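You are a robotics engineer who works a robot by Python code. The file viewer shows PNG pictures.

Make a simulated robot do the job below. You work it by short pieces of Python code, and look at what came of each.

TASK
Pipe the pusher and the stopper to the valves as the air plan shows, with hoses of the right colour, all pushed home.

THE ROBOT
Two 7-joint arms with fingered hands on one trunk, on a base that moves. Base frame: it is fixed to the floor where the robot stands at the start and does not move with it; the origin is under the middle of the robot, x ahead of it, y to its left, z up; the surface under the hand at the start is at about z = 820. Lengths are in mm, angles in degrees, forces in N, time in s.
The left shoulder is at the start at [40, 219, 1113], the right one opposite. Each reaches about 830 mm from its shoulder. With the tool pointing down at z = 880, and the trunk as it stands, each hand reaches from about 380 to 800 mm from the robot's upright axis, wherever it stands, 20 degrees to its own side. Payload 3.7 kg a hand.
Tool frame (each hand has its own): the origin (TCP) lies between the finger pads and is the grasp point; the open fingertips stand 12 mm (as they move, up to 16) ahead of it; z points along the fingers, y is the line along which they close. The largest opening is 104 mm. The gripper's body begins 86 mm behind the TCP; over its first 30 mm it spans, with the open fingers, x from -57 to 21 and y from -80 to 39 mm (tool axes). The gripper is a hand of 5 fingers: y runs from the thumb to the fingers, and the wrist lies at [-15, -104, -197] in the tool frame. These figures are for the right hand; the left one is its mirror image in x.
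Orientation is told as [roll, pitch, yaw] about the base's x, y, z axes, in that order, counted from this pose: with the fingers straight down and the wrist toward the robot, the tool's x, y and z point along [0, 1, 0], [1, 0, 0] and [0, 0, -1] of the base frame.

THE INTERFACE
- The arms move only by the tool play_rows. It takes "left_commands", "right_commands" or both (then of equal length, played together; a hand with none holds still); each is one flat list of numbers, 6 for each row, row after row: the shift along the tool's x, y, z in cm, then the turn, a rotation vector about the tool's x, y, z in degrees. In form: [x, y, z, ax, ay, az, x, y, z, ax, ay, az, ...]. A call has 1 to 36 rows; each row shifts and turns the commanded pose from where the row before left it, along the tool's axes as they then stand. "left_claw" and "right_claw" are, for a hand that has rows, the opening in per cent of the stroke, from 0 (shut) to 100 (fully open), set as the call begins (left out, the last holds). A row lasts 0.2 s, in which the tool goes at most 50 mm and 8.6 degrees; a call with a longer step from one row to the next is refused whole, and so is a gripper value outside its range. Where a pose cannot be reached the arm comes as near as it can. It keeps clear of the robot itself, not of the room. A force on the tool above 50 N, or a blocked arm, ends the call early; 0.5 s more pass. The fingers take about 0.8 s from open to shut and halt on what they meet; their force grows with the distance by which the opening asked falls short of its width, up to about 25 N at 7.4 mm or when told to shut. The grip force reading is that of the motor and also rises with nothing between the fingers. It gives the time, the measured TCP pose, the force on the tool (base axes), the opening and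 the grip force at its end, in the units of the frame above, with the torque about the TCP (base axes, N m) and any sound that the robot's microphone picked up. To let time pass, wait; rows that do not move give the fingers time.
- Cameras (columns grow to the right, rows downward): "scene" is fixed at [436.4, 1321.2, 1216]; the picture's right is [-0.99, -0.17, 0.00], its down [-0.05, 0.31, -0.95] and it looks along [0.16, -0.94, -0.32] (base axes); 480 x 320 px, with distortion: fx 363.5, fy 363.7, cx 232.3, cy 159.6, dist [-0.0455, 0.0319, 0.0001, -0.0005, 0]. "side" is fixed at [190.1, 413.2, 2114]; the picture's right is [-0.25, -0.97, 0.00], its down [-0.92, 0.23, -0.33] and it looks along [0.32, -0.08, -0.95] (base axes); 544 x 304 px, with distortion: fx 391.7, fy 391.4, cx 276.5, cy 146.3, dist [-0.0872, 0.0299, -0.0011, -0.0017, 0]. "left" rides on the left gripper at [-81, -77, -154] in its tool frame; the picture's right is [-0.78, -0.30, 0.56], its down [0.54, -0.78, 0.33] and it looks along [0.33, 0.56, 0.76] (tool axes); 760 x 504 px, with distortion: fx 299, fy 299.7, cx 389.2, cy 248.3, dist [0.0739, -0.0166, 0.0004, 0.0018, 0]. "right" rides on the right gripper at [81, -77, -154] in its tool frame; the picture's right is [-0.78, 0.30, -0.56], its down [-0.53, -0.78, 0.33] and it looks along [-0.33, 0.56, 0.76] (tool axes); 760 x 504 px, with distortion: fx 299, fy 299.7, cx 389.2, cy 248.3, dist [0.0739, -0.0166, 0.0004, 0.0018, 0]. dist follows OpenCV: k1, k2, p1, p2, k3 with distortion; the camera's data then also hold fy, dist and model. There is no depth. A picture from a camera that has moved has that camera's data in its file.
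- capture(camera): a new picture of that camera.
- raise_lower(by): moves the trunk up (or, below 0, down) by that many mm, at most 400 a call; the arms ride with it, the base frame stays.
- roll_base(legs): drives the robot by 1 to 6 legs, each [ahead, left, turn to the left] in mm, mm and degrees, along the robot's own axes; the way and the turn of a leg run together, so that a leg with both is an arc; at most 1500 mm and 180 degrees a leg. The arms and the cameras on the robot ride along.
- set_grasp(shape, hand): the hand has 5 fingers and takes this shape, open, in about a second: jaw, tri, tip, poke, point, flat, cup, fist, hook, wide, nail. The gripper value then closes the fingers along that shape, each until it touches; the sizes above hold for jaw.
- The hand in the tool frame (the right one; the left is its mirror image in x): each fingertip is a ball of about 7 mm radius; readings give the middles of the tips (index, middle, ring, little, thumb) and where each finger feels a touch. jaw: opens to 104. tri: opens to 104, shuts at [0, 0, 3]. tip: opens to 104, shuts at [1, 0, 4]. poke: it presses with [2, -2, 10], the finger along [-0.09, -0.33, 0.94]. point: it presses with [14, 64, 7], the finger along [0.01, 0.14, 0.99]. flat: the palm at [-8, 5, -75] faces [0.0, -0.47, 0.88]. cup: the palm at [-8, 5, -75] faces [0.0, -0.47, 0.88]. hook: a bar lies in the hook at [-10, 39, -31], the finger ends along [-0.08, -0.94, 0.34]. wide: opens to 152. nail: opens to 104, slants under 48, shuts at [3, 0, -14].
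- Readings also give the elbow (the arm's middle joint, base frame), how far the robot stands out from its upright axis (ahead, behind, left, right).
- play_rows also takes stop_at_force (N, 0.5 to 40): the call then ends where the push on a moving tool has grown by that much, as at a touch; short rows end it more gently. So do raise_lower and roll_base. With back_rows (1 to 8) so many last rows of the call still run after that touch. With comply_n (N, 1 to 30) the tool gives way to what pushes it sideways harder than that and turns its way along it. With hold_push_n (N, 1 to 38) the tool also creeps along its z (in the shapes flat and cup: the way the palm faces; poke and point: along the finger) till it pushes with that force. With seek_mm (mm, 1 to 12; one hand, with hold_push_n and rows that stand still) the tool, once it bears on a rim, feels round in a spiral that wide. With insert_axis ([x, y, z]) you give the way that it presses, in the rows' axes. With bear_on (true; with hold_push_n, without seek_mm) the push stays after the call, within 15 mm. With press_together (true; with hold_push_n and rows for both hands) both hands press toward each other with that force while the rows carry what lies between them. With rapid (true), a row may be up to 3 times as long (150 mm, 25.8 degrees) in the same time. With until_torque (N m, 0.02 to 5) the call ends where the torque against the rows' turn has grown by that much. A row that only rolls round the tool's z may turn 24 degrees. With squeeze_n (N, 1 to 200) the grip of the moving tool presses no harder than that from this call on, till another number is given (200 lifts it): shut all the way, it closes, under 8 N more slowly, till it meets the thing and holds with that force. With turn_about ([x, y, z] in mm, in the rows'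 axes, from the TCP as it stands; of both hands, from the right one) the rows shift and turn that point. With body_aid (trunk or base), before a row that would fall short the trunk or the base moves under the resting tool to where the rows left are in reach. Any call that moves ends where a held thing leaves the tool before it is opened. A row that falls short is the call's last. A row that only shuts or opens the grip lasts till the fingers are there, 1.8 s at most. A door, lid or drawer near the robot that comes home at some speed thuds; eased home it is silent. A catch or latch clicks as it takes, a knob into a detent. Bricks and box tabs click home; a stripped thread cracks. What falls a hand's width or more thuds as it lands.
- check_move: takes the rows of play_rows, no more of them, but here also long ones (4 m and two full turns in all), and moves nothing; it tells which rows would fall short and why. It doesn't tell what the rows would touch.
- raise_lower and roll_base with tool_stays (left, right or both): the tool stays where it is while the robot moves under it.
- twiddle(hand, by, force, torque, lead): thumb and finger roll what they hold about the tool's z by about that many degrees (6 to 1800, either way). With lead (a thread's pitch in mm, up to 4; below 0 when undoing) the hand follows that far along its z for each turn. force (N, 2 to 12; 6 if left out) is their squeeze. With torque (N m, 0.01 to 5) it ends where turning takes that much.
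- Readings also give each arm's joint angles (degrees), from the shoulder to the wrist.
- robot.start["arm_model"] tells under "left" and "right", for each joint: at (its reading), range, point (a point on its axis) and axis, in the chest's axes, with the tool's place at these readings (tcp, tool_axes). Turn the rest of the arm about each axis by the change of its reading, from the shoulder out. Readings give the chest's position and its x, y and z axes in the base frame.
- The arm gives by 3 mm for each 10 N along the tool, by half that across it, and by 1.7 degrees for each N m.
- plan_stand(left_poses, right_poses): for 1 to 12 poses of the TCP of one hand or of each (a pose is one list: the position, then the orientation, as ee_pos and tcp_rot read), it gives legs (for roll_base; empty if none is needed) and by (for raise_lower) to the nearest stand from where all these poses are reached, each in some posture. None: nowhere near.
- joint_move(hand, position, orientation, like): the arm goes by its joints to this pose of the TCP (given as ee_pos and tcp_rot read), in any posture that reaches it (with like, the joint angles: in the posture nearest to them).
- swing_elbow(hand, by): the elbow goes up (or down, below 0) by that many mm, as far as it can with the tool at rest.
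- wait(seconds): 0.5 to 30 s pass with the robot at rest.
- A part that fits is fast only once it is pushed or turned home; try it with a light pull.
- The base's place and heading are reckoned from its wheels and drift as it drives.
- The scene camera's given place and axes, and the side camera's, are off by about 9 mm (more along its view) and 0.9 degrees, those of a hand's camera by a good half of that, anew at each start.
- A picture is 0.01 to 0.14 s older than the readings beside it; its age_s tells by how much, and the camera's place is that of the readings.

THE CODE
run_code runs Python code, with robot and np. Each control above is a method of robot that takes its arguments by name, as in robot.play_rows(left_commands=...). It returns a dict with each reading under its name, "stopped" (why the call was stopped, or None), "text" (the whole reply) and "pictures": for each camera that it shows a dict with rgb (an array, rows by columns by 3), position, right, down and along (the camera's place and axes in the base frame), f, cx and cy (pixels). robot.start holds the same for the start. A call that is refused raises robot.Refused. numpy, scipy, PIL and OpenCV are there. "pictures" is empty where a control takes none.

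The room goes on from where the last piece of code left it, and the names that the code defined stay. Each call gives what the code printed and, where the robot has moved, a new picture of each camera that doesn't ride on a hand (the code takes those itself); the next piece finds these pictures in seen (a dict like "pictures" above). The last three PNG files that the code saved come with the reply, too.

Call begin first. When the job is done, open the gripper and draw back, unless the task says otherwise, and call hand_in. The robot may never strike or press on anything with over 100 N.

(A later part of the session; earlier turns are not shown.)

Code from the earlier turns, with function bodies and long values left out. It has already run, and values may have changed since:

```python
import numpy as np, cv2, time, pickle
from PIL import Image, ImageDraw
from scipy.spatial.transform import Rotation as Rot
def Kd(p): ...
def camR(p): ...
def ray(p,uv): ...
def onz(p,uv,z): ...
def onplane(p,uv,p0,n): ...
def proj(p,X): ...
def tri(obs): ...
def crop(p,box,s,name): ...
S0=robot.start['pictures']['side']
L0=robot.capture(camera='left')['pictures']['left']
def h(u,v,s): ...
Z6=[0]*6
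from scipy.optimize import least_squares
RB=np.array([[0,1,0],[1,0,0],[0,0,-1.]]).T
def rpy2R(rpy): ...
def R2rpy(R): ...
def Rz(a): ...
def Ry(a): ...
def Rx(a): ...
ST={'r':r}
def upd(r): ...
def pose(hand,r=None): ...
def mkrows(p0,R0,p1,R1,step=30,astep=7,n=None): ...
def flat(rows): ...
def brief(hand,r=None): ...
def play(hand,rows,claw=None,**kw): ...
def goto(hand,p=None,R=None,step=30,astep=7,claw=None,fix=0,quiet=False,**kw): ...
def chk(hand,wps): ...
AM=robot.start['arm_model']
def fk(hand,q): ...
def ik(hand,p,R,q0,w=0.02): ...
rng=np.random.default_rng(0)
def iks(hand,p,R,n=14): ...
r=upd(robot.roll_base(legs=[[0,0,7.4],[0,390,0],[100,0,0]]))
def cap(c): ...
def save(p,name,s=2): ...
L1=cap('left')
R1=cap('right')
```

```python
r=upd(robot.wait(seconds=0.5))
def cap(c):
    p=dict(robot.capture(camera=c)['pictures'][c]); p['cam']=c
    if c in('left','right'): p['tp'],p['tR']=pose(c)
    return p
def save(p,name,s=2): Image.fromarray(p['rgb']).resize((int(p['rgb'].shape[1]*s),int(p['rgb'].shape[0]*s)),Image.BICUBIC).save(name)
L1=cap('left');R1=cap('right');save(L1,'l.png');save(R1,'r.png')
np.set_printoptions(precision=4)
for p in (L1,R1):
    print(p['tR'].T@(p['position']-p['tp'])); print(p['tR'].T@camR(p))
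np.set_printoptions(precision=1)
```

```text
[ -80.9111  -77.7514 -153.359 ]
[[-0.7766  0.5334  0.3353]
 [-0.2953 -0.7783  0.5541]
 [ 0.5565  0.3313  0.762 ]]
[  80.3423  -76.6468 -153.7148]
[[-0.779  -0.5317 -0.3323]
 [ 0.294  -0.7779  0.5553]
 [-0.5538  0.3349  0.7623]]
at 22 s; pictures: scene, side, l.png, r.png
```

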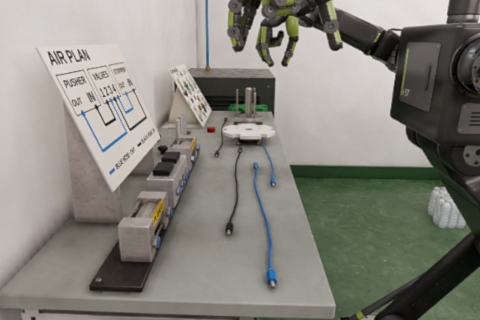

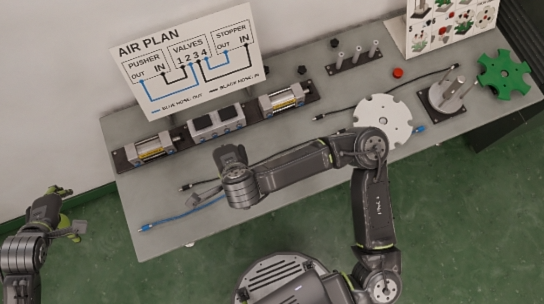

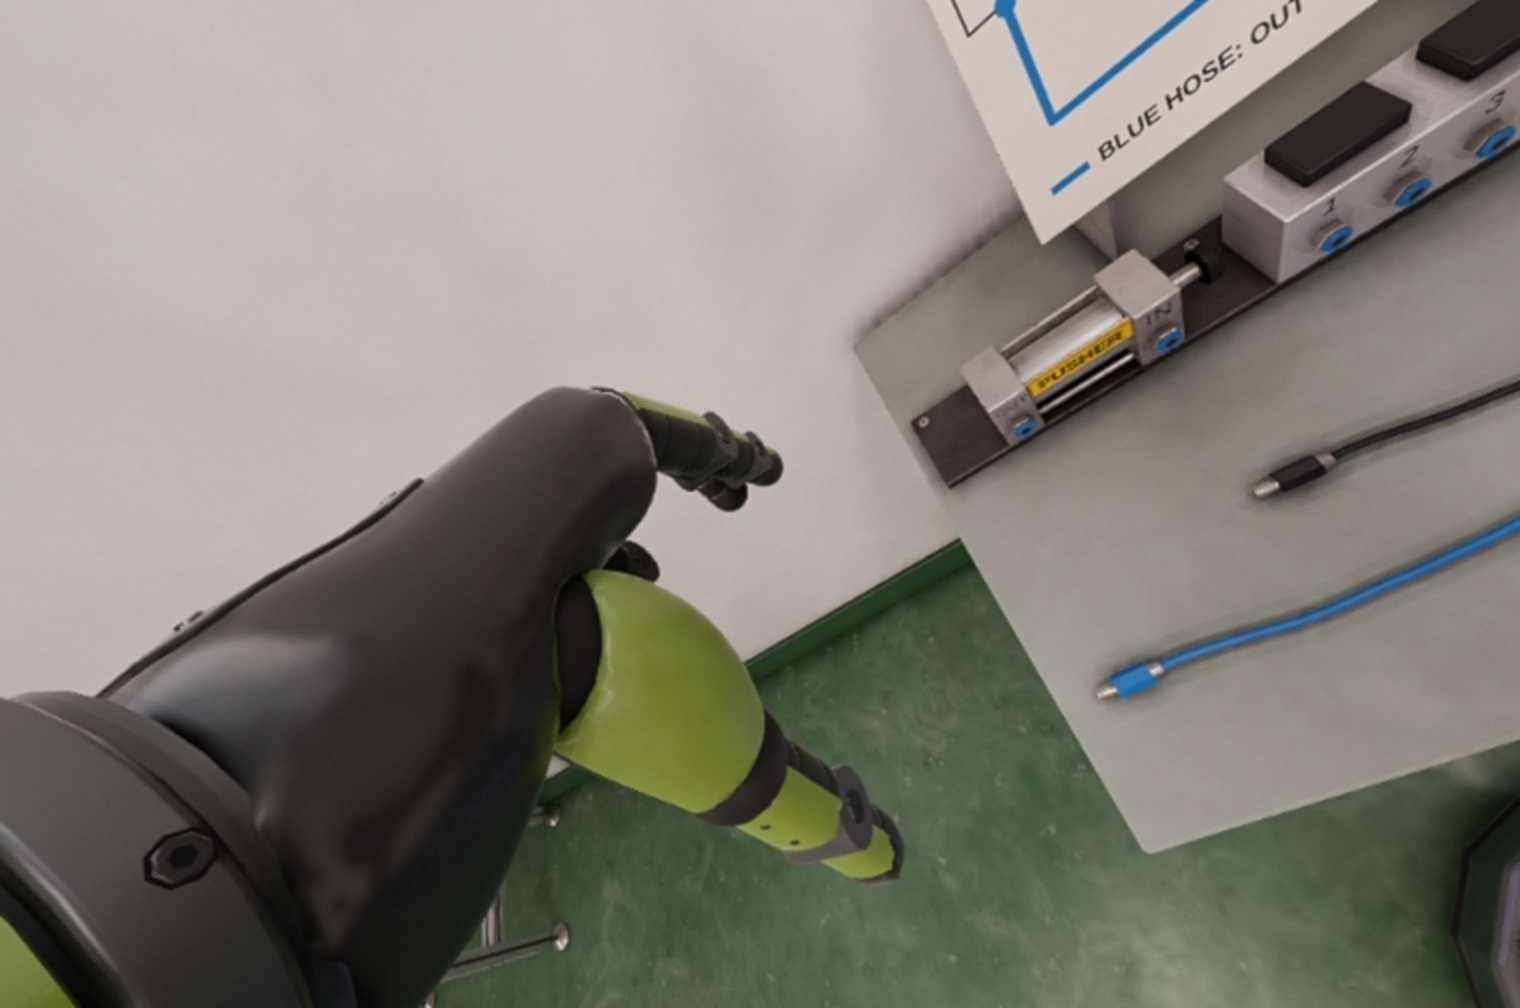

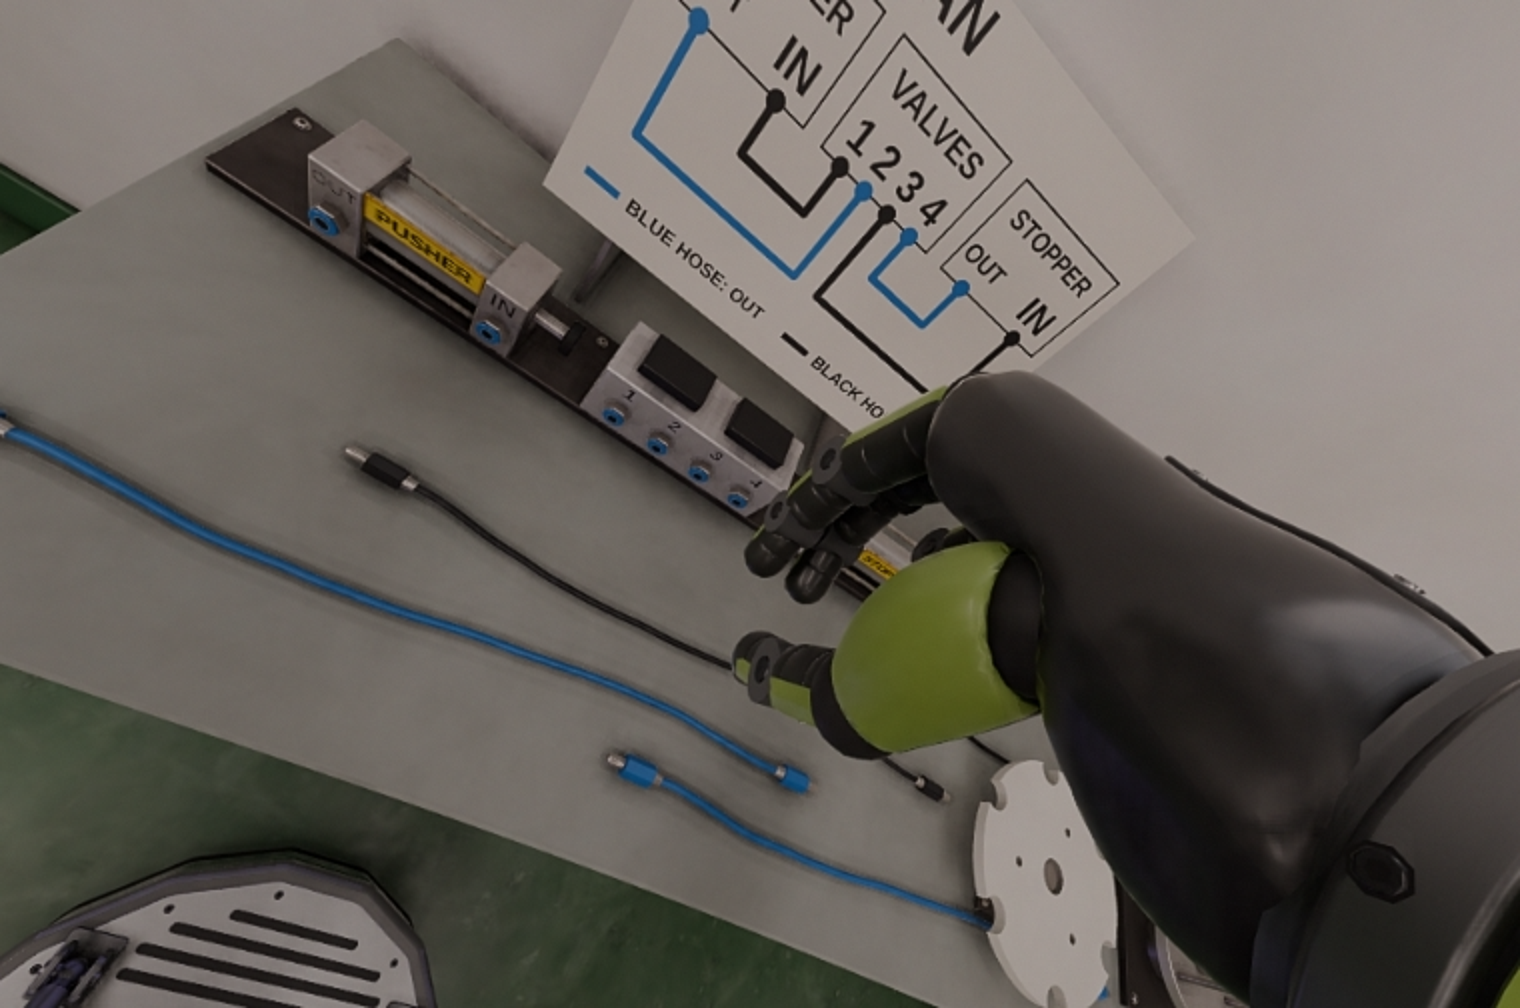

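```python
A0=7.2
def T2W(u,v,z): 
    a=np.radians(A0); return np.array([u*np.cos(a)-v*np.sin(a),u*np.sin(a)+v*np.cos(a),z])
def W2T(p):
    a=np.radians(A0); p=np.asarray(p); return np.array([p[0]*np.cos(a)+p[1]*np.sin(a),-p[0]*np.sin(a)+p[1]*np.cos(a),p[2]])
for n,(a,b) in dict(signBL=((1043,244),(543,184)),PO=((1024,429),(321,221)),PI=((1169,341),(488,334)),V1=((1336,238),(613,417)),V2=((1413,191),(657,444)),V3=((1497,141),(699,472)),k1=((1297,474),(385,470)),corner=((856,345),(398,39)),plate=((951,485),(206,159))).items():
    X,e=tri([(L1,h(*a,2)),(R1,h(*b,2))]); print(n,X,W2T(X),e)
X,e=tri([(S0,h(749,6,3)),(R1,h(1196,238,2))]);print('signTR',W2T(X),e)
X,e=tri([(S0,h(797,237,3)),(L0,h(900,216,2))]);print('signBR',W2T(X),e)
X,e=tri([(S0,h(327,146,3)),(L0,h(277,302,2))]);print('signTL',W2T(X),e)
print(W2T(pose('left')[0]),W2T(pose('right')[0]),W2T(ST['r']['chest position']))
```

```text
signBL [760.4 686.9 935.4] [840.5 586.2 935.4] [2.1, 2.1]
PO [644.3 762.7 881.8] [734.8 675.9 881.8] [1.9, 1.9]
PI [659.4 646.3 878.3] [735.2 558.6 878.3] [1.8, 1.8]
V1 [671.3 538.3 880.9] [733.5 450.  880.9] [1.4, 1.4]
V2 [674.6 497.1 885.3] [731.5 408.7 885.3] [2.1, 2.1]
V3 [679.2 454.2 885.5] [730.8 365.5 885.5] [2.5, 2.5]
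k1 [539.8 628.4 846.2] [614.3 555.8 846.2] [2.3, 2.3]
corner [862.9 879.8 842.1] [966.4 764.8 842.1] [1.8, 1.8]
plate [641.  839.2 855.9] [741.1 752.3 855.9] [3.2, 3.2]
signTR [ 965.   176.3 1199. ] [7.8, 7.8]
signBR [878.4 173.2 896.9] [3.8, 3.8]
signTL [ 971.2  597.2 1196.5] [0.2, 0.2]
[ 545.8  778.2 1210.4] [ 522.6  394.4 1165.4] [  98.4  385.6 1172.4]
at 22 s; pictures: none, as the robot has not moved
```

```python
def TR(yaw,tilt=0,roll=0):
    # yaw relative to table; tilt about tool y, roll about tool x
    return rpy2R([0,0,yaw+A0])@Ry(tilt)@Rx(roll)
wr=[((540,380,1050),(0,0,0)),((560,200,1000),(0,0,15)),((560,100,980),(-30,10,10)),((600,200,960),(-60,20,0)),((600,330,960),(-80,25,0)),((580,420,1000),(-50,10,10)),((560,480,960),(-10,0,0)),((540,380,1000),(30,0,10))]
print(TR(-90,20)[:,2],TR(0,0,15)[:,2])
chk('right',[(T2W(*p),TR(*o)) for p,o in wr])
```

```text
[ 0.3  0.  -0.9] [-0.3 -0.  -1. ]
every row is in reach
right fingertips at the last pose, as now bent (base frame): [[493.0, 460.0, 995.0], [504.0, 445.0, 995.0], [505.0, 426.0, 1057.0], [512.0, 416.0, 1064.0], [475.0, 434.0, 1001.0]]
at 22 s; pictures: scene, side
```

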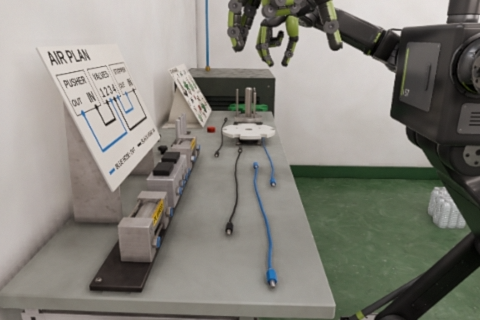

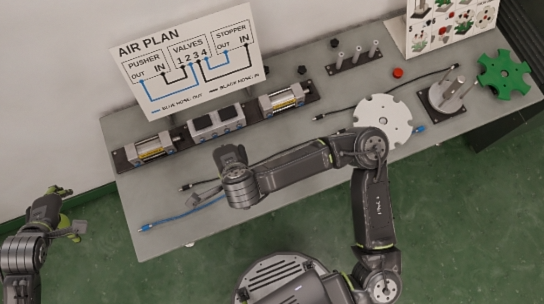

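```python
VR=[R1]
for p,o in wr:
    r=goto('right',T2W(*p),TR(*o))
    if r['stopped']: break
    upd(robot.wait(seconds=0.5)); VR.append(cap('right')); print(ST['r']['right_joint angles'],W2T(ST['r']['right_elbow']))
def mosaic(ps,name,cols=2,s=1):
    ims=[p['rgb'] if isinstance(p,dict) else p for p in ps]
    while len(ims)%cols: ims.append(np.zeros_like(ims[0]))
    M=np.vstack([np.hstack(ims[i:i+cols]) for i in range(0,len(ims),cols)])
    Image.fromarray(M).resize((int(M.shape[1]*s),int(M.shape[0]*s)),Image.BICUBIC).save(name)
mosaic(VR[1:5],'a.png');mosaic(VR[5:9],'b.png')
```

```text
right pos [487.0, 443.4, 1051.7] rot [-0.2, 0.1, 7.0] F [1.1, 1.2, 1.1] T [0.05, 0.01, -0.01] w 13.7 g 0.1 stop None
[102.9, 20.8, -88.3, 114.3, -113.4, 92.9, -87.5] [ 431.5   69.9 1240.8]
right pos [531.7, 268.4, 997.2] rot [0.3, 14.6, 7.5] F [-0.5, 1.6, -0.1] T [-0.02, -0.02, -0.02] w 13.7 g 0.1 stop None
[95.7, 49.8, -88.8, 111.7, -104.2, 82.9, -117.6] [ 351.2  -64.8 1195.2]
right pos [542.6, 170.1, 979.9] rot [10.1, 10.1, -21.1] F [-0.6, -0.2, 0.2] T [0.01, -0.01, 0.01] w 13.7 g 0.0 stop None
[90.6, 68.0, -87.8, 118.4, -113.7, 78.9, -95.3] [ 271.2 -123.  1175.9]
right pos [570.9, 274.8, 961.1] rot [19.9, -0.1, -52.5] F [0.7, 1.0, 0.0] T [-0.01, 0.02, 0.0] w 13.7 g 0.0 stop None
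[85.6, 41.1, -91.4, 117.3, -134.0, 102.2, -41.0] [ 387.4  -30.7 1154.8]
right pos [554.5, 400.6, 959.9] rot [25.1, 0.0, -72.7] F [-0.3, 0.1, -0.2] T [0.01, 0.0, 0.01] w 13.7 g 0.2 stop None
[100.5, 8.4, -108.6, 98.0, -110.8, 104.7, -4.3] [ 445.6  134.1 1223.5]
right pos [522.4, 489.0, 1002.6] rot [10.5, 9.8, -41.3] F [0.3, 0.1, 0.1] T [0.0, 0.04, 0.0] w 13.7 g 0.0 stop None
[104.2, 6.0, -99.1, 92.7, -102.2, 94.7, -41.9] [ 443.8  150.4 1244.4]
right pos [494.3, 546.9, 958.5] rot [0.1, 0.3, -2.4] F [0.0, -0.5, -0.3] T [0.0, -0.03, -0.01] w 13.7 g 0.1 stop None
[99.0, -1.9, -102.2, 93.5, -117.3, 86.9, -71.8] [ 449.4  193.5 1221.2]
right pos [488.3, 442.8, 1002.5] rot [-0.5, 9.5, 37.2] F [-0.6, -0.9, -0.8] T [0.01, -0.03, -0.02] w 13.7 g 0.1 stop None
[102.8, 25.3, -97.4, 108.7, -102.8, 68.8, -122.6] [ 424.3   45.2 1236. ]
at 40 s; pictures: scene, side, a.png, b.png
```

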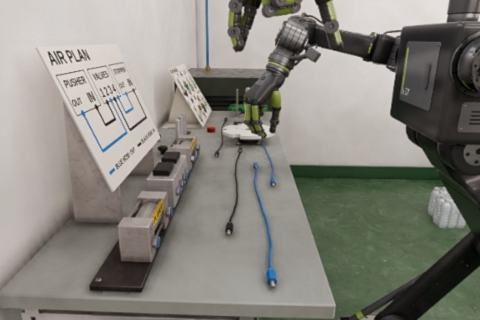

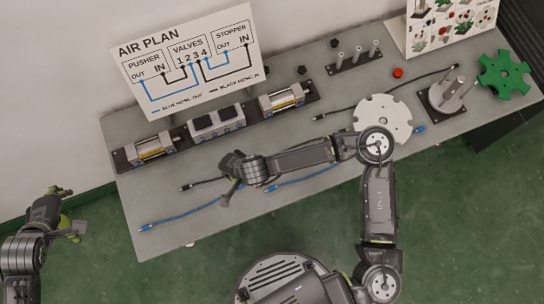

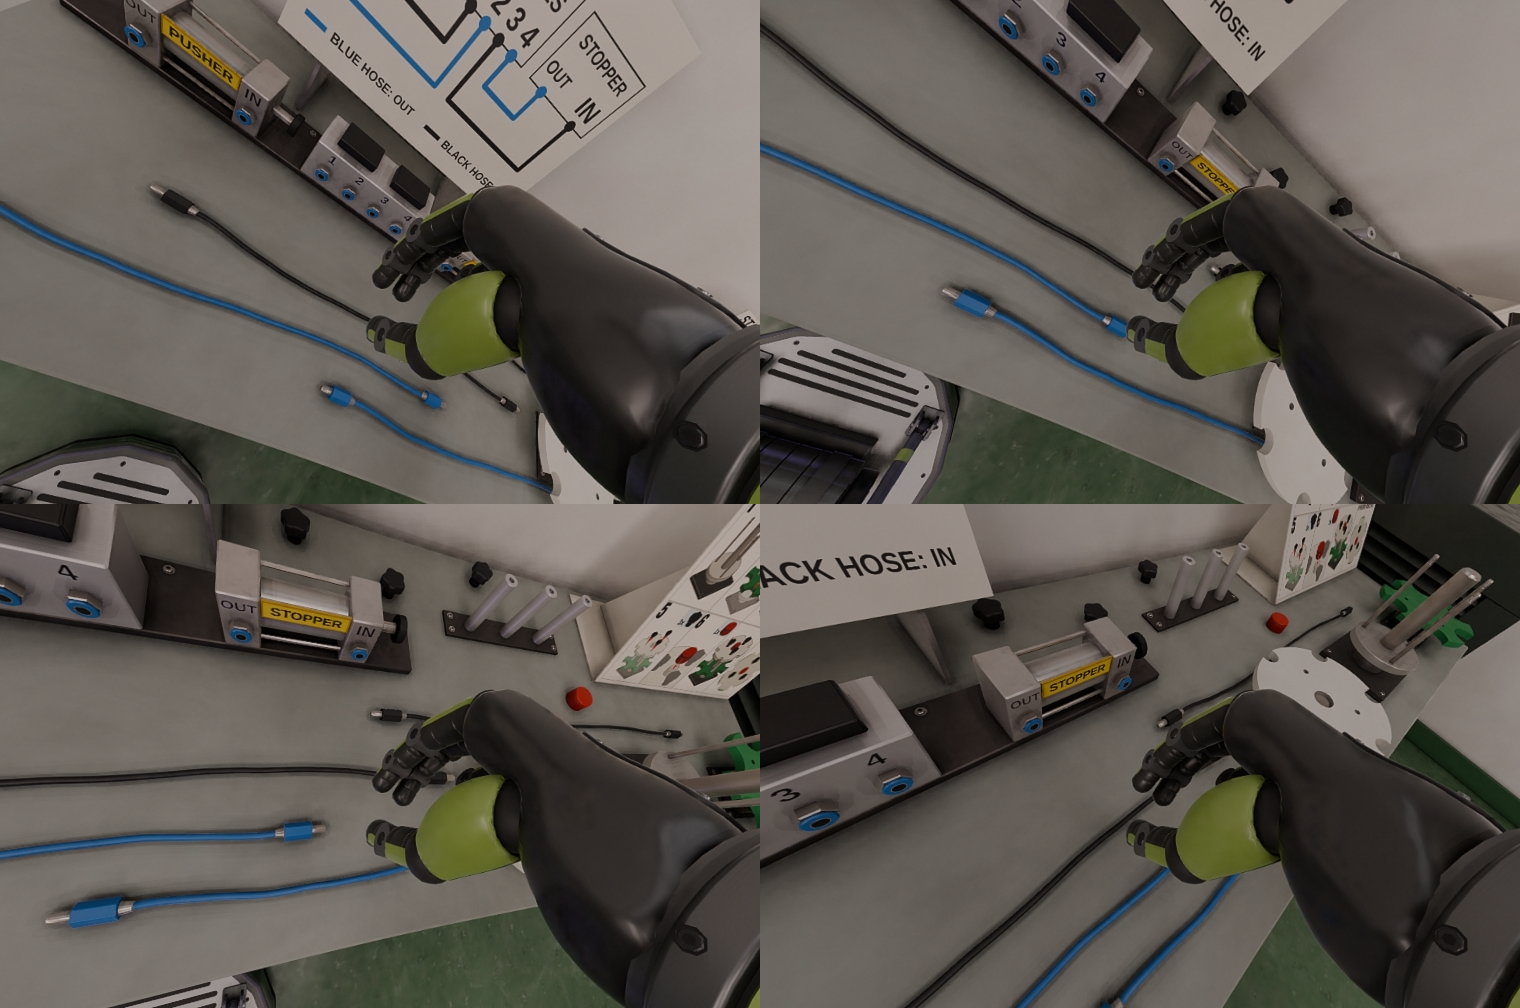

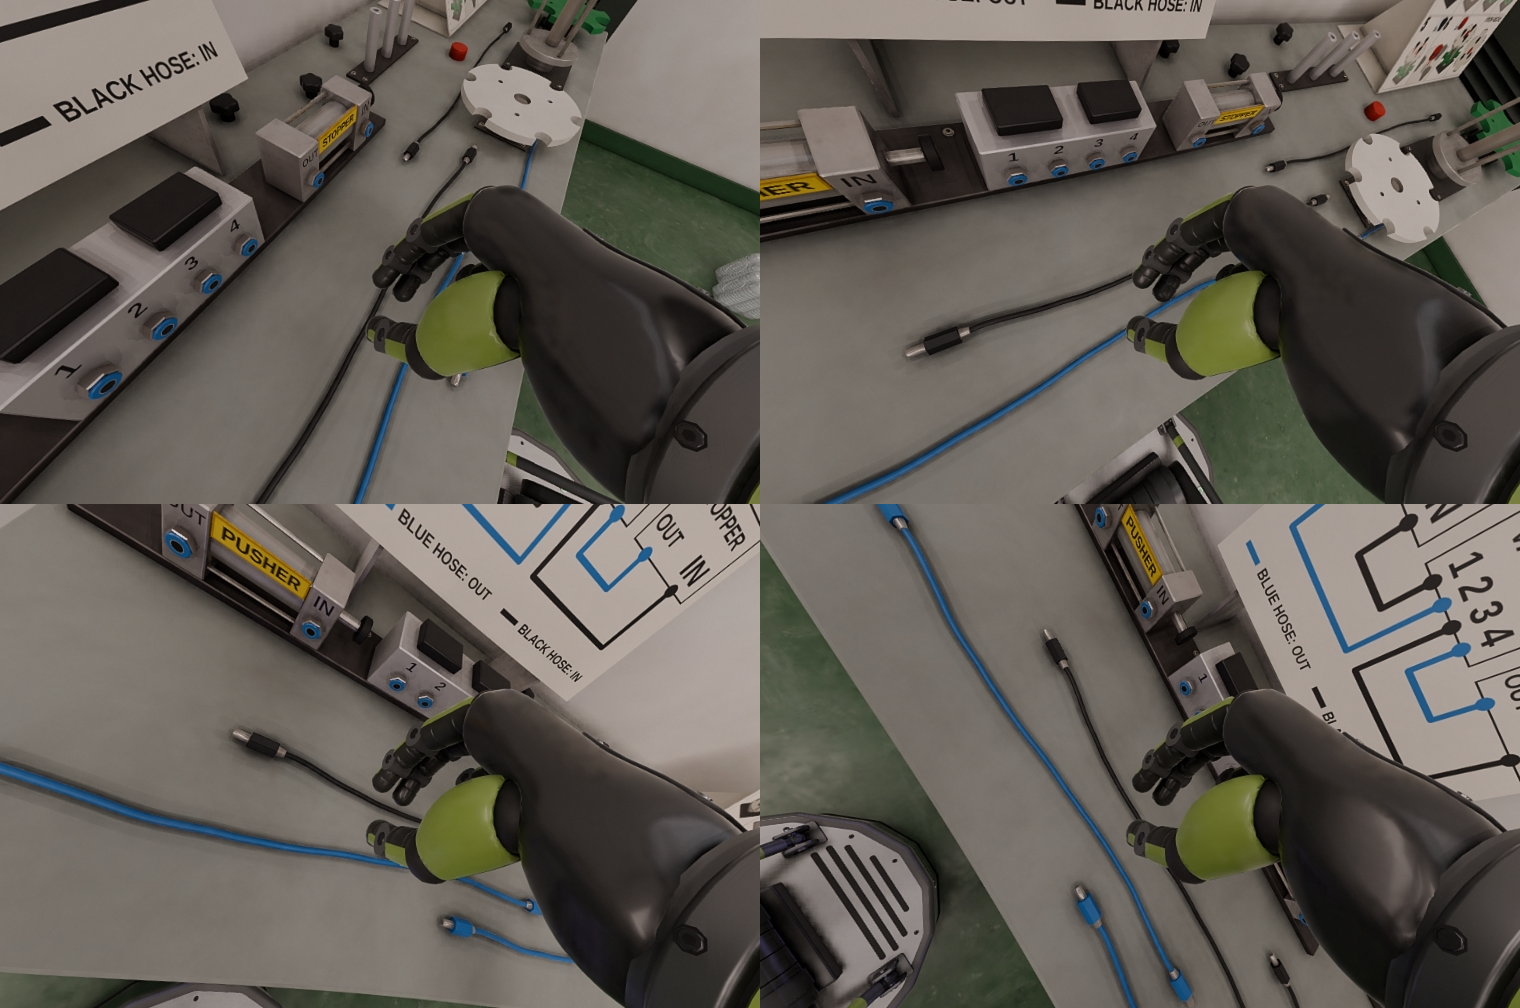

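```python
goto('right',T2W(520,60,1080),TR(0))
wl=[((p[0],772-p[1],p[2]),(-o[0],-o[1],o[2])) for p,o in wr]
chk('left',[(T2W(*p),TR(*o)) for p,o in wl])
```

```text
right pos [507.5, 126.0, 1081.1] rot [-0.1, 0.3, 7.4] F [0.6, -0.7, -0.3] T [-0.01, 0.01, -0.02] w 13.8 g 0.1 stop None
left hand would fall short: row 6, 7, 16, 17, 18, 19, 20, 21, 22, 23, 24, 25, 26 (row 6: joint 1, 2 at its end (1 is at the shoulder); short by 66.0 mm and 0.0 degrees; another posture of the arm reaches the last pose; with body_aid the robot looks for a place from which the rows are in reach)
left fingertips at the last pose, as now bent (base frame): [[535.0, 427.0, 988.0], [542.0, 442.0, 987.0], [498.0, 478.0, 1057.0], [502.0, 489.0, 1064.0], [431.0, 479.0, 1010.0]]
at 43 s; pictures: scene, side
```

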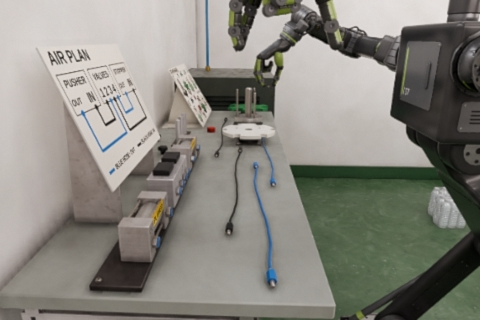

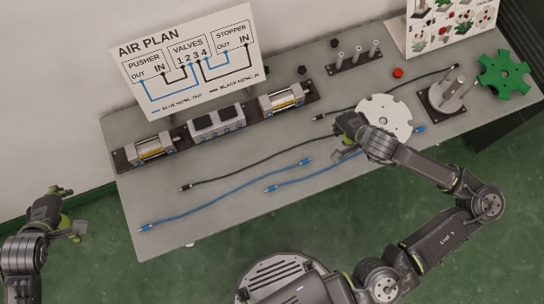

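```python
def toChest(p,R,r=None):
    r=r or ST['r']; C=np.array(r['chest axes']).T; c=np.array(r['chest position'])
    return C.T@(np.array(p)-c),C.T@R
def fromChest(p,r=None):
    r=r or ST['r']; return np.array(r['chest axes']).T@p+np.array(r['chest position'])
print(ST['r']['right_joint angles'])
pc,Rc=toChest(T2W(520,700,1150),TR(0))
for q in iks('left',pc,Rc,24): print(q,W2T(fromChest(fk('left',q)[2][3])))
```

```text
[110.8, 80.0, -90.6, 124.3, -101.3, 78.0, -134.8]
[115.8  75.5 -83.5 118.7  85.5 -87.6  43.4] [ 226.5  901.3 1221.9]
[ 98.5  74.2 -63.5 118.7  82.8 -92.7  42.8] [ 240.2  899.4 1201. ]
[  66.4   60.   -21.   118.7   71.6 -112.    38.4] [ 297.1  870.1 1128.1]
[  66.4   60.   -21.   118.7   71.6 -112.    38.4] [ 297.1  870.1 1128.1]
[ 94.7  73.6 -59.1 118.7  82.2 -94.   42.7] [ 243.7  898.5 1195.8]
[  66.4   60.   -21.   118.7   71.6 -112.    38.4] [ 297.1  870.1 1128.1]
[  75.5   67.6  -35.   118.6 -102.9  103.2 -139. ] [ 270.3  887.8 1159.8]
[  66.4   60.   -21.   118.7   71.6 -112.    38.4] [ 297.1  870.1 1128.1]
[  69.5   63.4  -26.3  118.7   74.1 -108.2   39.6] [ 285.4  878.7 1141.4]
[ -3.8 119.3  22.  118.7 100.1 -60.6  42. ] [ 167.9  872.1 1337. ]
[  66.4   60.   -21.   118.7   71.6 -112.    38.4] [ 297.1  870.1 1128.1]
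at 43 s; pictures: none, as the robot has not moved
```

```python
goto('left',T2W(450,800,1230),TR(0))
pc,Rc=toChest(T2W(470,760,1200),TR(0))
q,e=ik('left',pc,Rc,np.array([115,78,-85,119,-95,88,-137.]));print(q,e)
r=upd(robot.joint_move(hand='left',position=list(T2W(470,760,1200)),orientation=list(R2rpy(TR(0))),like=[float(x) for x in q]))
brief('left');print(r['left_joint angles'])
chk('left',[(T2W(*p),TR(*o)) for p,o in wl])
```

```text
left pos [343.2, 850.4, 1231.4] rot [-0.1, 0.0, 6.9] F [0.5, -0.2, 0.4] T [0.02, -0.01, 0.02] w 102.2 g 0.1 stop None
[ 123.    83.1  -78.   114.8  -87.1   97.5 -147.9] 0.00297669191363935
left pos [370.3, 813.8, 1200.4] rot [0.1, 0.0, 7.3] F [-0.5, 0.6, -0.5] T [0.03, 0.01, 0.0] w 102.2 g 0.0 stop None
[103.8, 82.6, -57.7, 116.1, -88.8, 99.7, -147.0]
every row is in reach
left fingertips at the last pose, as now bent (base frame): [[536.0, 426.0, 987.0], [543.0, 441.0, 986.0], [499.0, 477.0, 1056.0], [504.0, 488.0, 1063.0], [432.0, 478.0, 1009.0]]
at 52 s; pictures: scene, side
```

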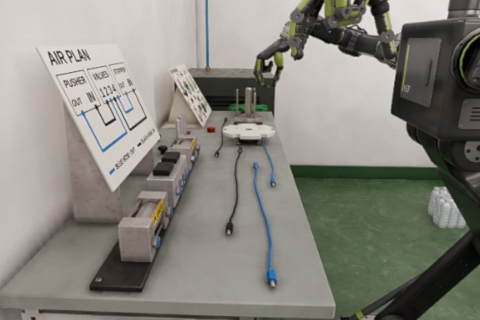

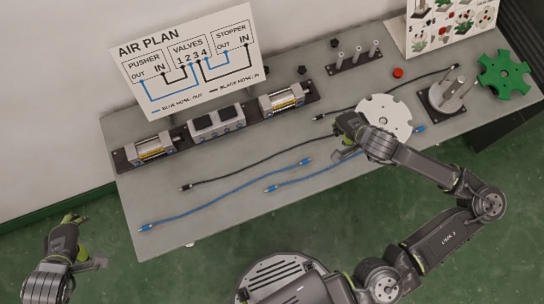

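```python
goto('right',T2W(480,-50,1100),TR(0))
VL=[L1]
for p,o in wl:
    r=goto('left',T2W(*p),TR(*o),claw=15)
    if r['stopped']: break
    upd(robot.wait(seconds=0.5)); VL.append(cap('left'))
mosaic(VL[1:5],'a.png');mosaic(VL[5:9],'b.png')
```

```text
right pos [483.1, 8.9, 1098.9] rot [0.0, 0.0, 7.5] F [0.0, -0.3, 0.2] T [-0.01, 0.0, -0.01] w 13.8 g 0.0 stop None
left pos [486.1, 457.2, 1048.6] rot [0.1, 0.1, 7.5] F [0.0, 0.9, 0.2] T [0.02, 0.04, 0.01] w 16.9 g 0.0 stop None
left pos [485.3, 637.5, 1000.5] rot [0.1, 15.1, 6.8] F [-0.5, -1.0, 0.8] T [0.04, 0.01, 0.02] w 16.9 g 0.0 stop None
left pos [470.2, 736.4, 980.7] rot [-10.1, 10.1, 35.3] F [-0.3, 0.5, -0.8] T [0.0, 0.03, 0.0] w 16.9 g 0.1 stop None
left pos [523.6, 642.2, 959.7] rot [-20.2, -0.4, 67.1] F [-0.7, 0.6, 0.1] T [-0.03, 0.0, 0.01] w 16.9 g 0.1 stop None
left pos [539.3, 513.7, 961.6] rot [-24.8, 0.4, 87.4] F [0.5, 0.2, -0.4] T [0.03, 0.01, -0.02] w 17.3 g 0.1 stop None
left pos [532.6, 423.0, 998.4] rot [-10.2, 9.9, 55.5] F [0.4, -0.3, 0.1] T [0.03, 0.01, 0.01] w 17.3 g 0.1 stop None
left pos [518.4, 358.9, 960.7] rot [0.2, 0.0, 16.9] F [-0.1, -0.6, 0.7] T [0.01, 0.04, -0.04] w 17.3 g 0.0 stop None
left pos [486.6, 457.0, 1000.9] rot [-0.1, 9.7, -23.0] F [0.3, 0.6, -0.1] T [0.01, 0.01, 0.02] w 17.3 g 0.0 stop None
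at 73 s; pictures: scene, side, a.png, b.png
```

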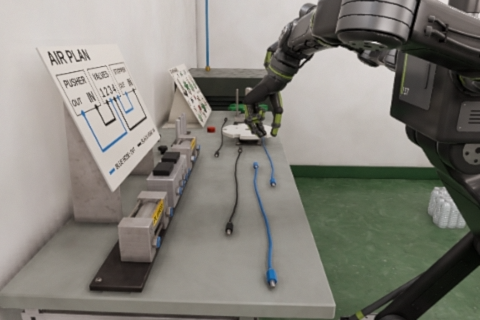

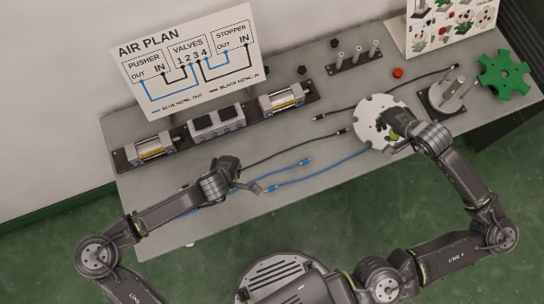

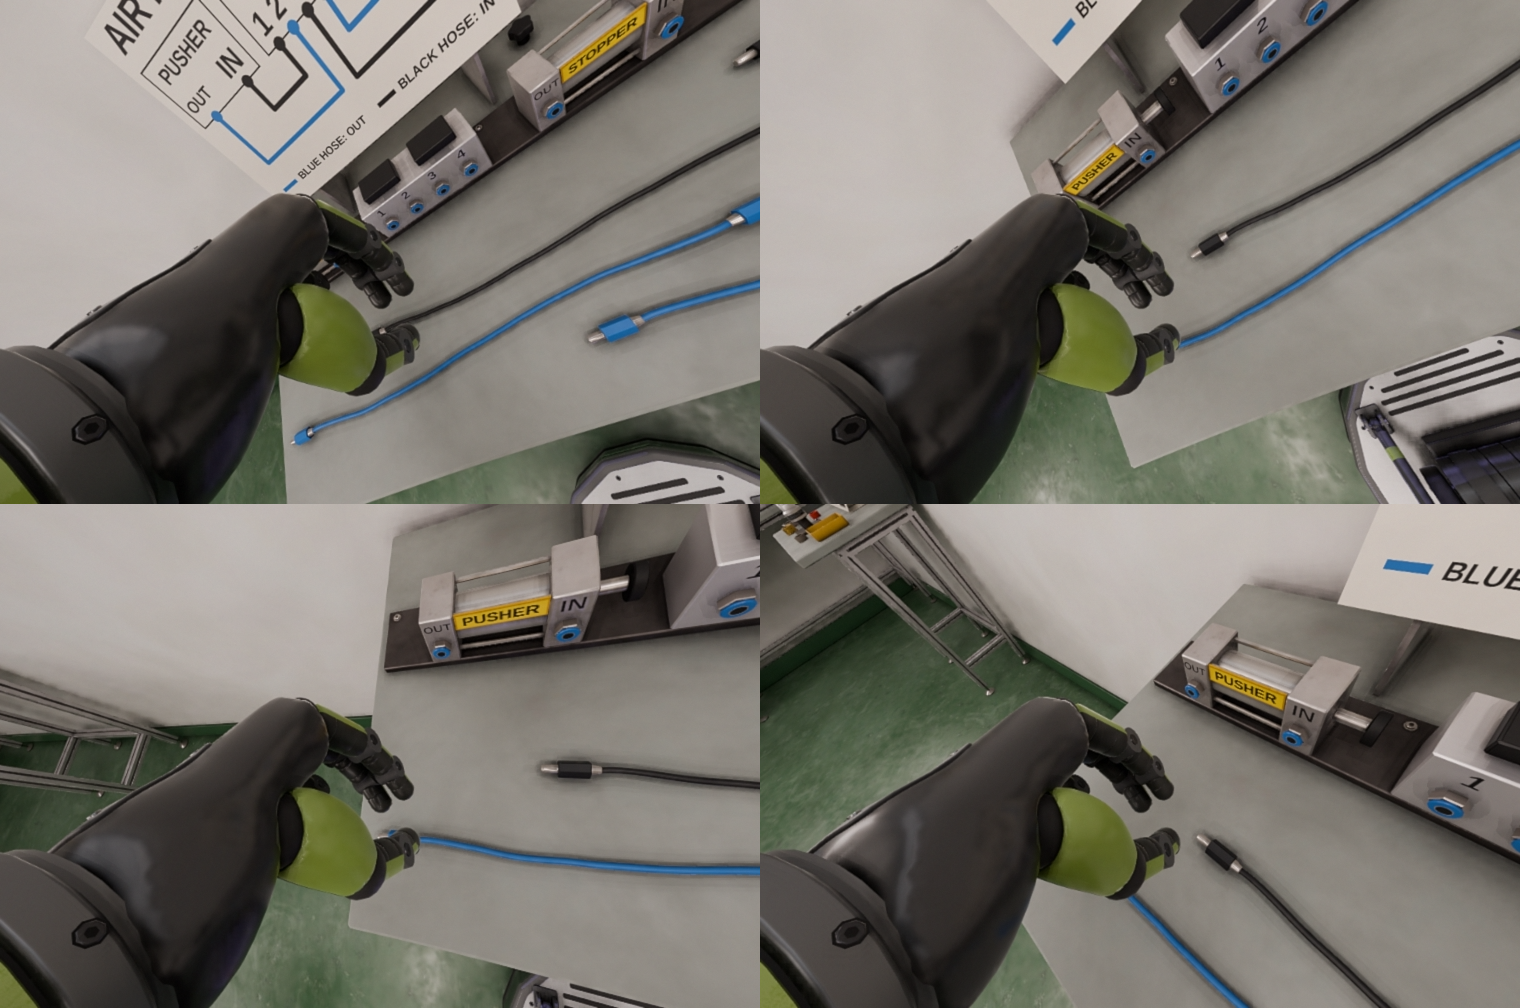

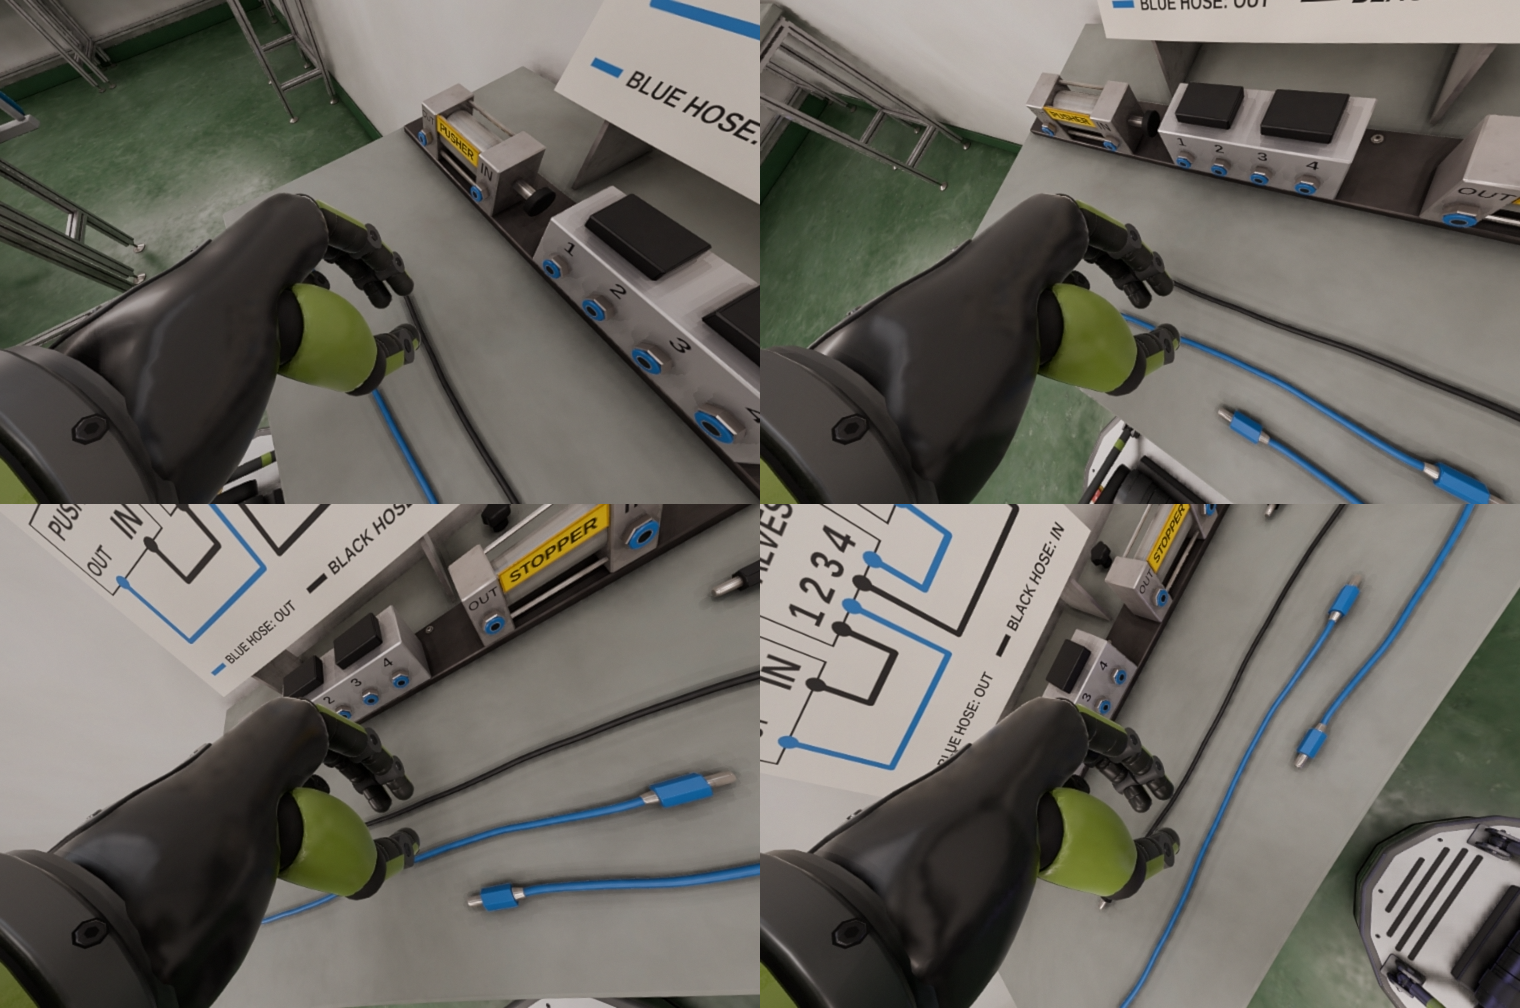

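```python
def blueness(rgb):
    f=rgb.astype(np.float32); return (f[...,2]-f[...,0])/(f.sum(-1)/3+15)
def find_rings(p):
    S=4
    big=cv2.resize(p['rgb'],None,fx=S,fy=S,interpolation=cv2.INTER_CUBIC)
    m=(blueness(big)>0.55).astype(np.uint8)
    m=cv2.morphologyEx(m,cv2.MORPH_CLOSE,np.ones((5,5),np.uint8))
    n,lab,st,ce=cv2.connectedComponentsWithStats(m)
    out=[]
    for i in range(1,n):
        x,y,w,hh,a=st[i]
        if a<300 or max(w,hh)>60*S or x<=1 or y<=1 or x+w>=big.shape[1]-1 or y+hh>=big.shape[0]-1: continue
        mm=(lab[y:y+hh,x:x+w]==i).astype(np.uint8)
        hull=cv2.convexHull(cv2.findNonZero(mm)); H=np.zeros_like(mm); cv2.fillConvexPoly(H,hull,1)
        H=cv2.erode(np.pad(H,3),np.ones((5,5),np.uint8))[3:-3,3:-3]
        B=big[y:y+hh,x:x+w,2].astype(float)
        if H.sum()<50: continue
        hi=np.percentile(B[mm>0],60); lo=np.percentile(B[H>0],3)
        if hi-lo<0.45*hi: continue
        d=((B<(hi+lo)/2)&(H>0)).astype(np.uint8)
        n2,l2,s2,c2=cv2.connectedComponentsWithStats(d)
        if n2<2: continue
        j=1+np.argmax(s2[1:,4])
        out.append(((c2[j]+[x,y]+0.5)/S-0.5,s2[j,4]/S/S,a/S/S))
    return out
PN=['PO','PI','V1','V2','V3','V4','SO','SI']
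P0=dict(zip(PN,[T2W(745,v,865) for v in [682,562,452,407,362,317,207,87]]))
V=VR+VL
obs=[]
for vi,p in enumerate(V):
    rs=find_rings(p)
    s=''
    for n in PN:
        if (P0[n]-p['position'])@p['along']<50: continue
        uv=proj(p,P0[n])
        if not rs: continue
        d=[np.linalg.norm(r_[0]-uv) for r_ in rs]; j=int(np.argmin(d))
        if d[j]<16: obs.append((vi,n,rs[j][0])); s+=f' {n}{rs[j][0]}({d[j]:.0f})'
    print(vi,len(rs),s)
```

```text
0 6  PO[160.3 111.3](1) PI[243.  166.8](0) V1[305.7 208.8](2) V2[327.7 223.6](2) V3[348.5 237.6](2) V4[367.9 250.7](2)
1 7  PO[133.2  37. ](3) PI[242.4 118.2](3) V1[320.5 176. ](5) V2[347.2 195.6](4) V3[371.8 213.6](4) V4[394.6 230.3](4) SO[445.6 267.8](5)
2 4  V2[246.7  28.9](9) V3[289.2  66.1](9) V4[326.8  98.9](8) SO[404.8 166.3](8)
3 5  V4[ 82.5 106.5](8) SO[240.5 132.9](10) SI[359.  151.8](8)
4 4  V4[138.7 283.4](14) SO[273.8 222.6](12) SI[365.5 180.2](9)
5 6  V1[107.6 386.2](15) V2[167.  329.4](13) V3[213.5 284.4](11) V4[251.1 248.1](9) SO[319.6 180.7](9) SI[369.5 129.8](6)
6 6  PI[119.3 208.2](9) V1[258.3 181.4](9) V2[300.5 172.8](8) V3[337.4 165.1](7) V4[370.3 158.3](6) SO[439.6 142.8](6)
7 6  PO[176.6  42.1](8) PI[310.1 127.7](6) V1[396.2 182.1](6) V2[424.4 199.6](5)
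8 3  PO[338.6  13.5](4) PI[384.1 105.9](4) V1[423.6 184.4](6)
9 5  PO[512.7 214.7](5) PI[585.2 170.7](7) V1[668.8 119.9](11) V2[707.5  96.5](13) V3[748.9  71.4](14)
10 6  V1[393.1 225.9](7) V2[417.1 209. ](7) V3[443.1 190.7](8) V4[471.5 170.6](9) SO[555.2 111.2](15)
11 4  PI[388.3 157.2](7) V1[471.4  87.6](12) V2[511.9  53.5](15)
12 3  PO[440.9 149.9](10) PI[567.7 131.6](14)
13 3  PO[430.7 188.3](8) PI[530.7 235.8](13)
14 6  PO[421.2 138.4](7) PI[474.4 194.3](9)
15 7  PI[349.2 146.7](6) V1[422.7 163.5](10) V2[458.  171.6](12) V3[497.9 180.3](13) V4[544.1 190.2](15)
16 4  V3[370.7 196.4](8) V4[400.9 178.5](9)
17 3  V3[345.2 203.1](6) V4[361.3 173.1](7) SO[403.   93.9](10)
at 73 s; pictures: none, as the robot has not moved
```

```python
EXT={'left':np.zeros(6),'right':np.zeros(6)}
def corr(p,ext=None,dv=None):
    e=(ext or EXT).get(p['cam'],np.zeros(6)) if p.get('cam') else np.zeros(6)
    if dv is not None: e=e+dv
    R=camR(p); q=dict(p); q['position']=np.array(p['position'])+R@e[:3]
    R2=R@Rot.from_rotvec(np.radians(e[3:])).as_matrix()
    q['right'],q['down'],q['along']=R2.T; q['cam']=None; q['hand']=p.get('cam'); return q
def BA(V,obs,P0,sp=0.4,sa=0.08):
    names=list(P0); nv=len(V)
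    def unpack(x):
        return {'left':x[:6],'right':x[6:12]},{n:x[12+3*i:15+3*i] for i,n in enumerate(names)},x[12+3*len(names):].reshape(nv,6)
    def f(x):
        ext,P,dv=unpack(x); cs=[corr(p,ext,dv[i]) for i,p in enumerate(V)]
        res=[(proj(cs[vi],P[n])-uv)/0.3 for vi,n,uv in obs]
        return np.r_[np.concatenate(res),(dv/np.array([sp]*3+[sa]*3)).ravel(),x[:12]/np.array([5,5,5,.6,.6,.6]*2)]
    x0=np.r_[EXT['left'],EXT['right'],np.concatenate([P0[n] for n in names]),np.zeros(nv*6)]
    s=least_squares(f,x0,loss='soft_l1',max_nfev=25)
    ext,P,dv=unpack(s.x); e=s.fun[:2*len(obs)].reshape(-1,2)*0.3
    cov=np.linalg.inv(s.jac.T@s.jac); sd=np.sqrt(np.diag(cov))
    print('rms px',np.sqrt((e**2).mean()),'max',np.abs(e).max(),'sd',np.round(sd[:15],2).tolist())
    return ext,P,dv
ext,P,dv=BA(V,obs,P0); EXT.update(ext)
RS=[find_rings(p) for p in V]
obs=[]
for vi,p in enumerate(V):
    c=corr(p)
    for n in PN:
        if (P[n]-p['position'])@p['along']<50 or not RS[vi]: continue
        uv=proj(c,P[n]); d=[np.linalg.norm(r_[0]-uv) for r_ in RS[vi]]; j=int(np.argmin(d))
        if d[j]<3.5: obs.append((vi,n,RS[vi][j][0]))
print(len(obs))
ext,P,dv=BA(V,obs,P); EXT.update(ext)
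np.set_printoptions(precision=2)
print(EXT)
for n in PN: print(n,P[n],W2T(P[n]))
print(dv)
```

```text
rms px 0.5248204346093089 max 3.0311250567363004 sd [2.5, 2.1, 2.61, 0.33, 0.36, 0.2, 1.47, 1.36, 2.61, 0.22, 0.25, 0.16, 1.57, 1.65, 3.16]
45
rms px 0.061568182725084915 max 0.16428809362489005 sd [1.74, 1.9, 2.07, 0.28, 0.22, 0.16, 2.1, 1.77, 1.86, 0.25, 0.23, 0.17, 0.98, 1.07, 2.35]
{'left': array([-2.31, -3.95,  3.76,  0.01, -0.27, -0.43]), 'right': array([-3.87,  0.61,  0.24,  0.11,  0.8 , -0.21])}
PO [653.97 764.08 867.27] [744.58 676.09 867.27]
PI [669.42 645.83 866.27] [745.09 556.83 866.27]
V1 [683.78 534.52 865.38] [745.38 444.61 865.38]
V2 [689.37 489.93 865.16] [745.34 399.66 865.16]
V3 [694.71 445.15 865.4 ] [745.02 354.57 865.4 ]
V4 [700.35 400.44 865.22] [745.02 309.5  865.22]
SO [714.6  288.7  864.75] [745.15 196.86 864.75]
SI [731.41 168.55 862.44] [746.76  75.56 862.44]
[[ 0.12  0.16  0.04 -0.08  0.06 -0.01]
 [ 0.16 -0.27  0.06  0.11  0.05  0.03]
 [-0.24 -0.08 -0.1   0.03 -0.06 -0.03]
 [ 0.11 -0.06  0.07  0.01  0.03  0.02]
 [ 0.   -0.    0.   -0.    0.    0.  ]
 [ 0.   -0.   -0.   -0.   -0.   -0.  ]
 [-0.    0.   -0.   -0.    0.    0.  ]
 [-0.22  0.26 -0.07 -0.06 -0.1  -0.01]
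 [-0.   -0.    0.   -0.    0.   -0.  ]
 [-0.   -0.   -0.    0.   -0.    0.  ]
 [-0.01 -0.15 -0.1   0.08 -0.    0.01]
 [-0.    0.37  0.02 -0.11 -0.    0.01]
 [ 0.03 -0.28  0.02  0.05  0.   -0.03]
 [ 0.13 -0.04 -0.02  0.01  0.03  0.  ]
 [-0.08  0.11  0.05 -0.04 -0.03 -0.01]
 [ 0.04 -0.    0.02 -0.01  0.02 -0.01]
 [-0.09  0.14  0.1  -0.05 -0.02 -0.01]
 [-0.01 -0.11 -0.07  0.04 -0.    0.01]]
at 73 s; pictures: none, as the robot has not moved
```

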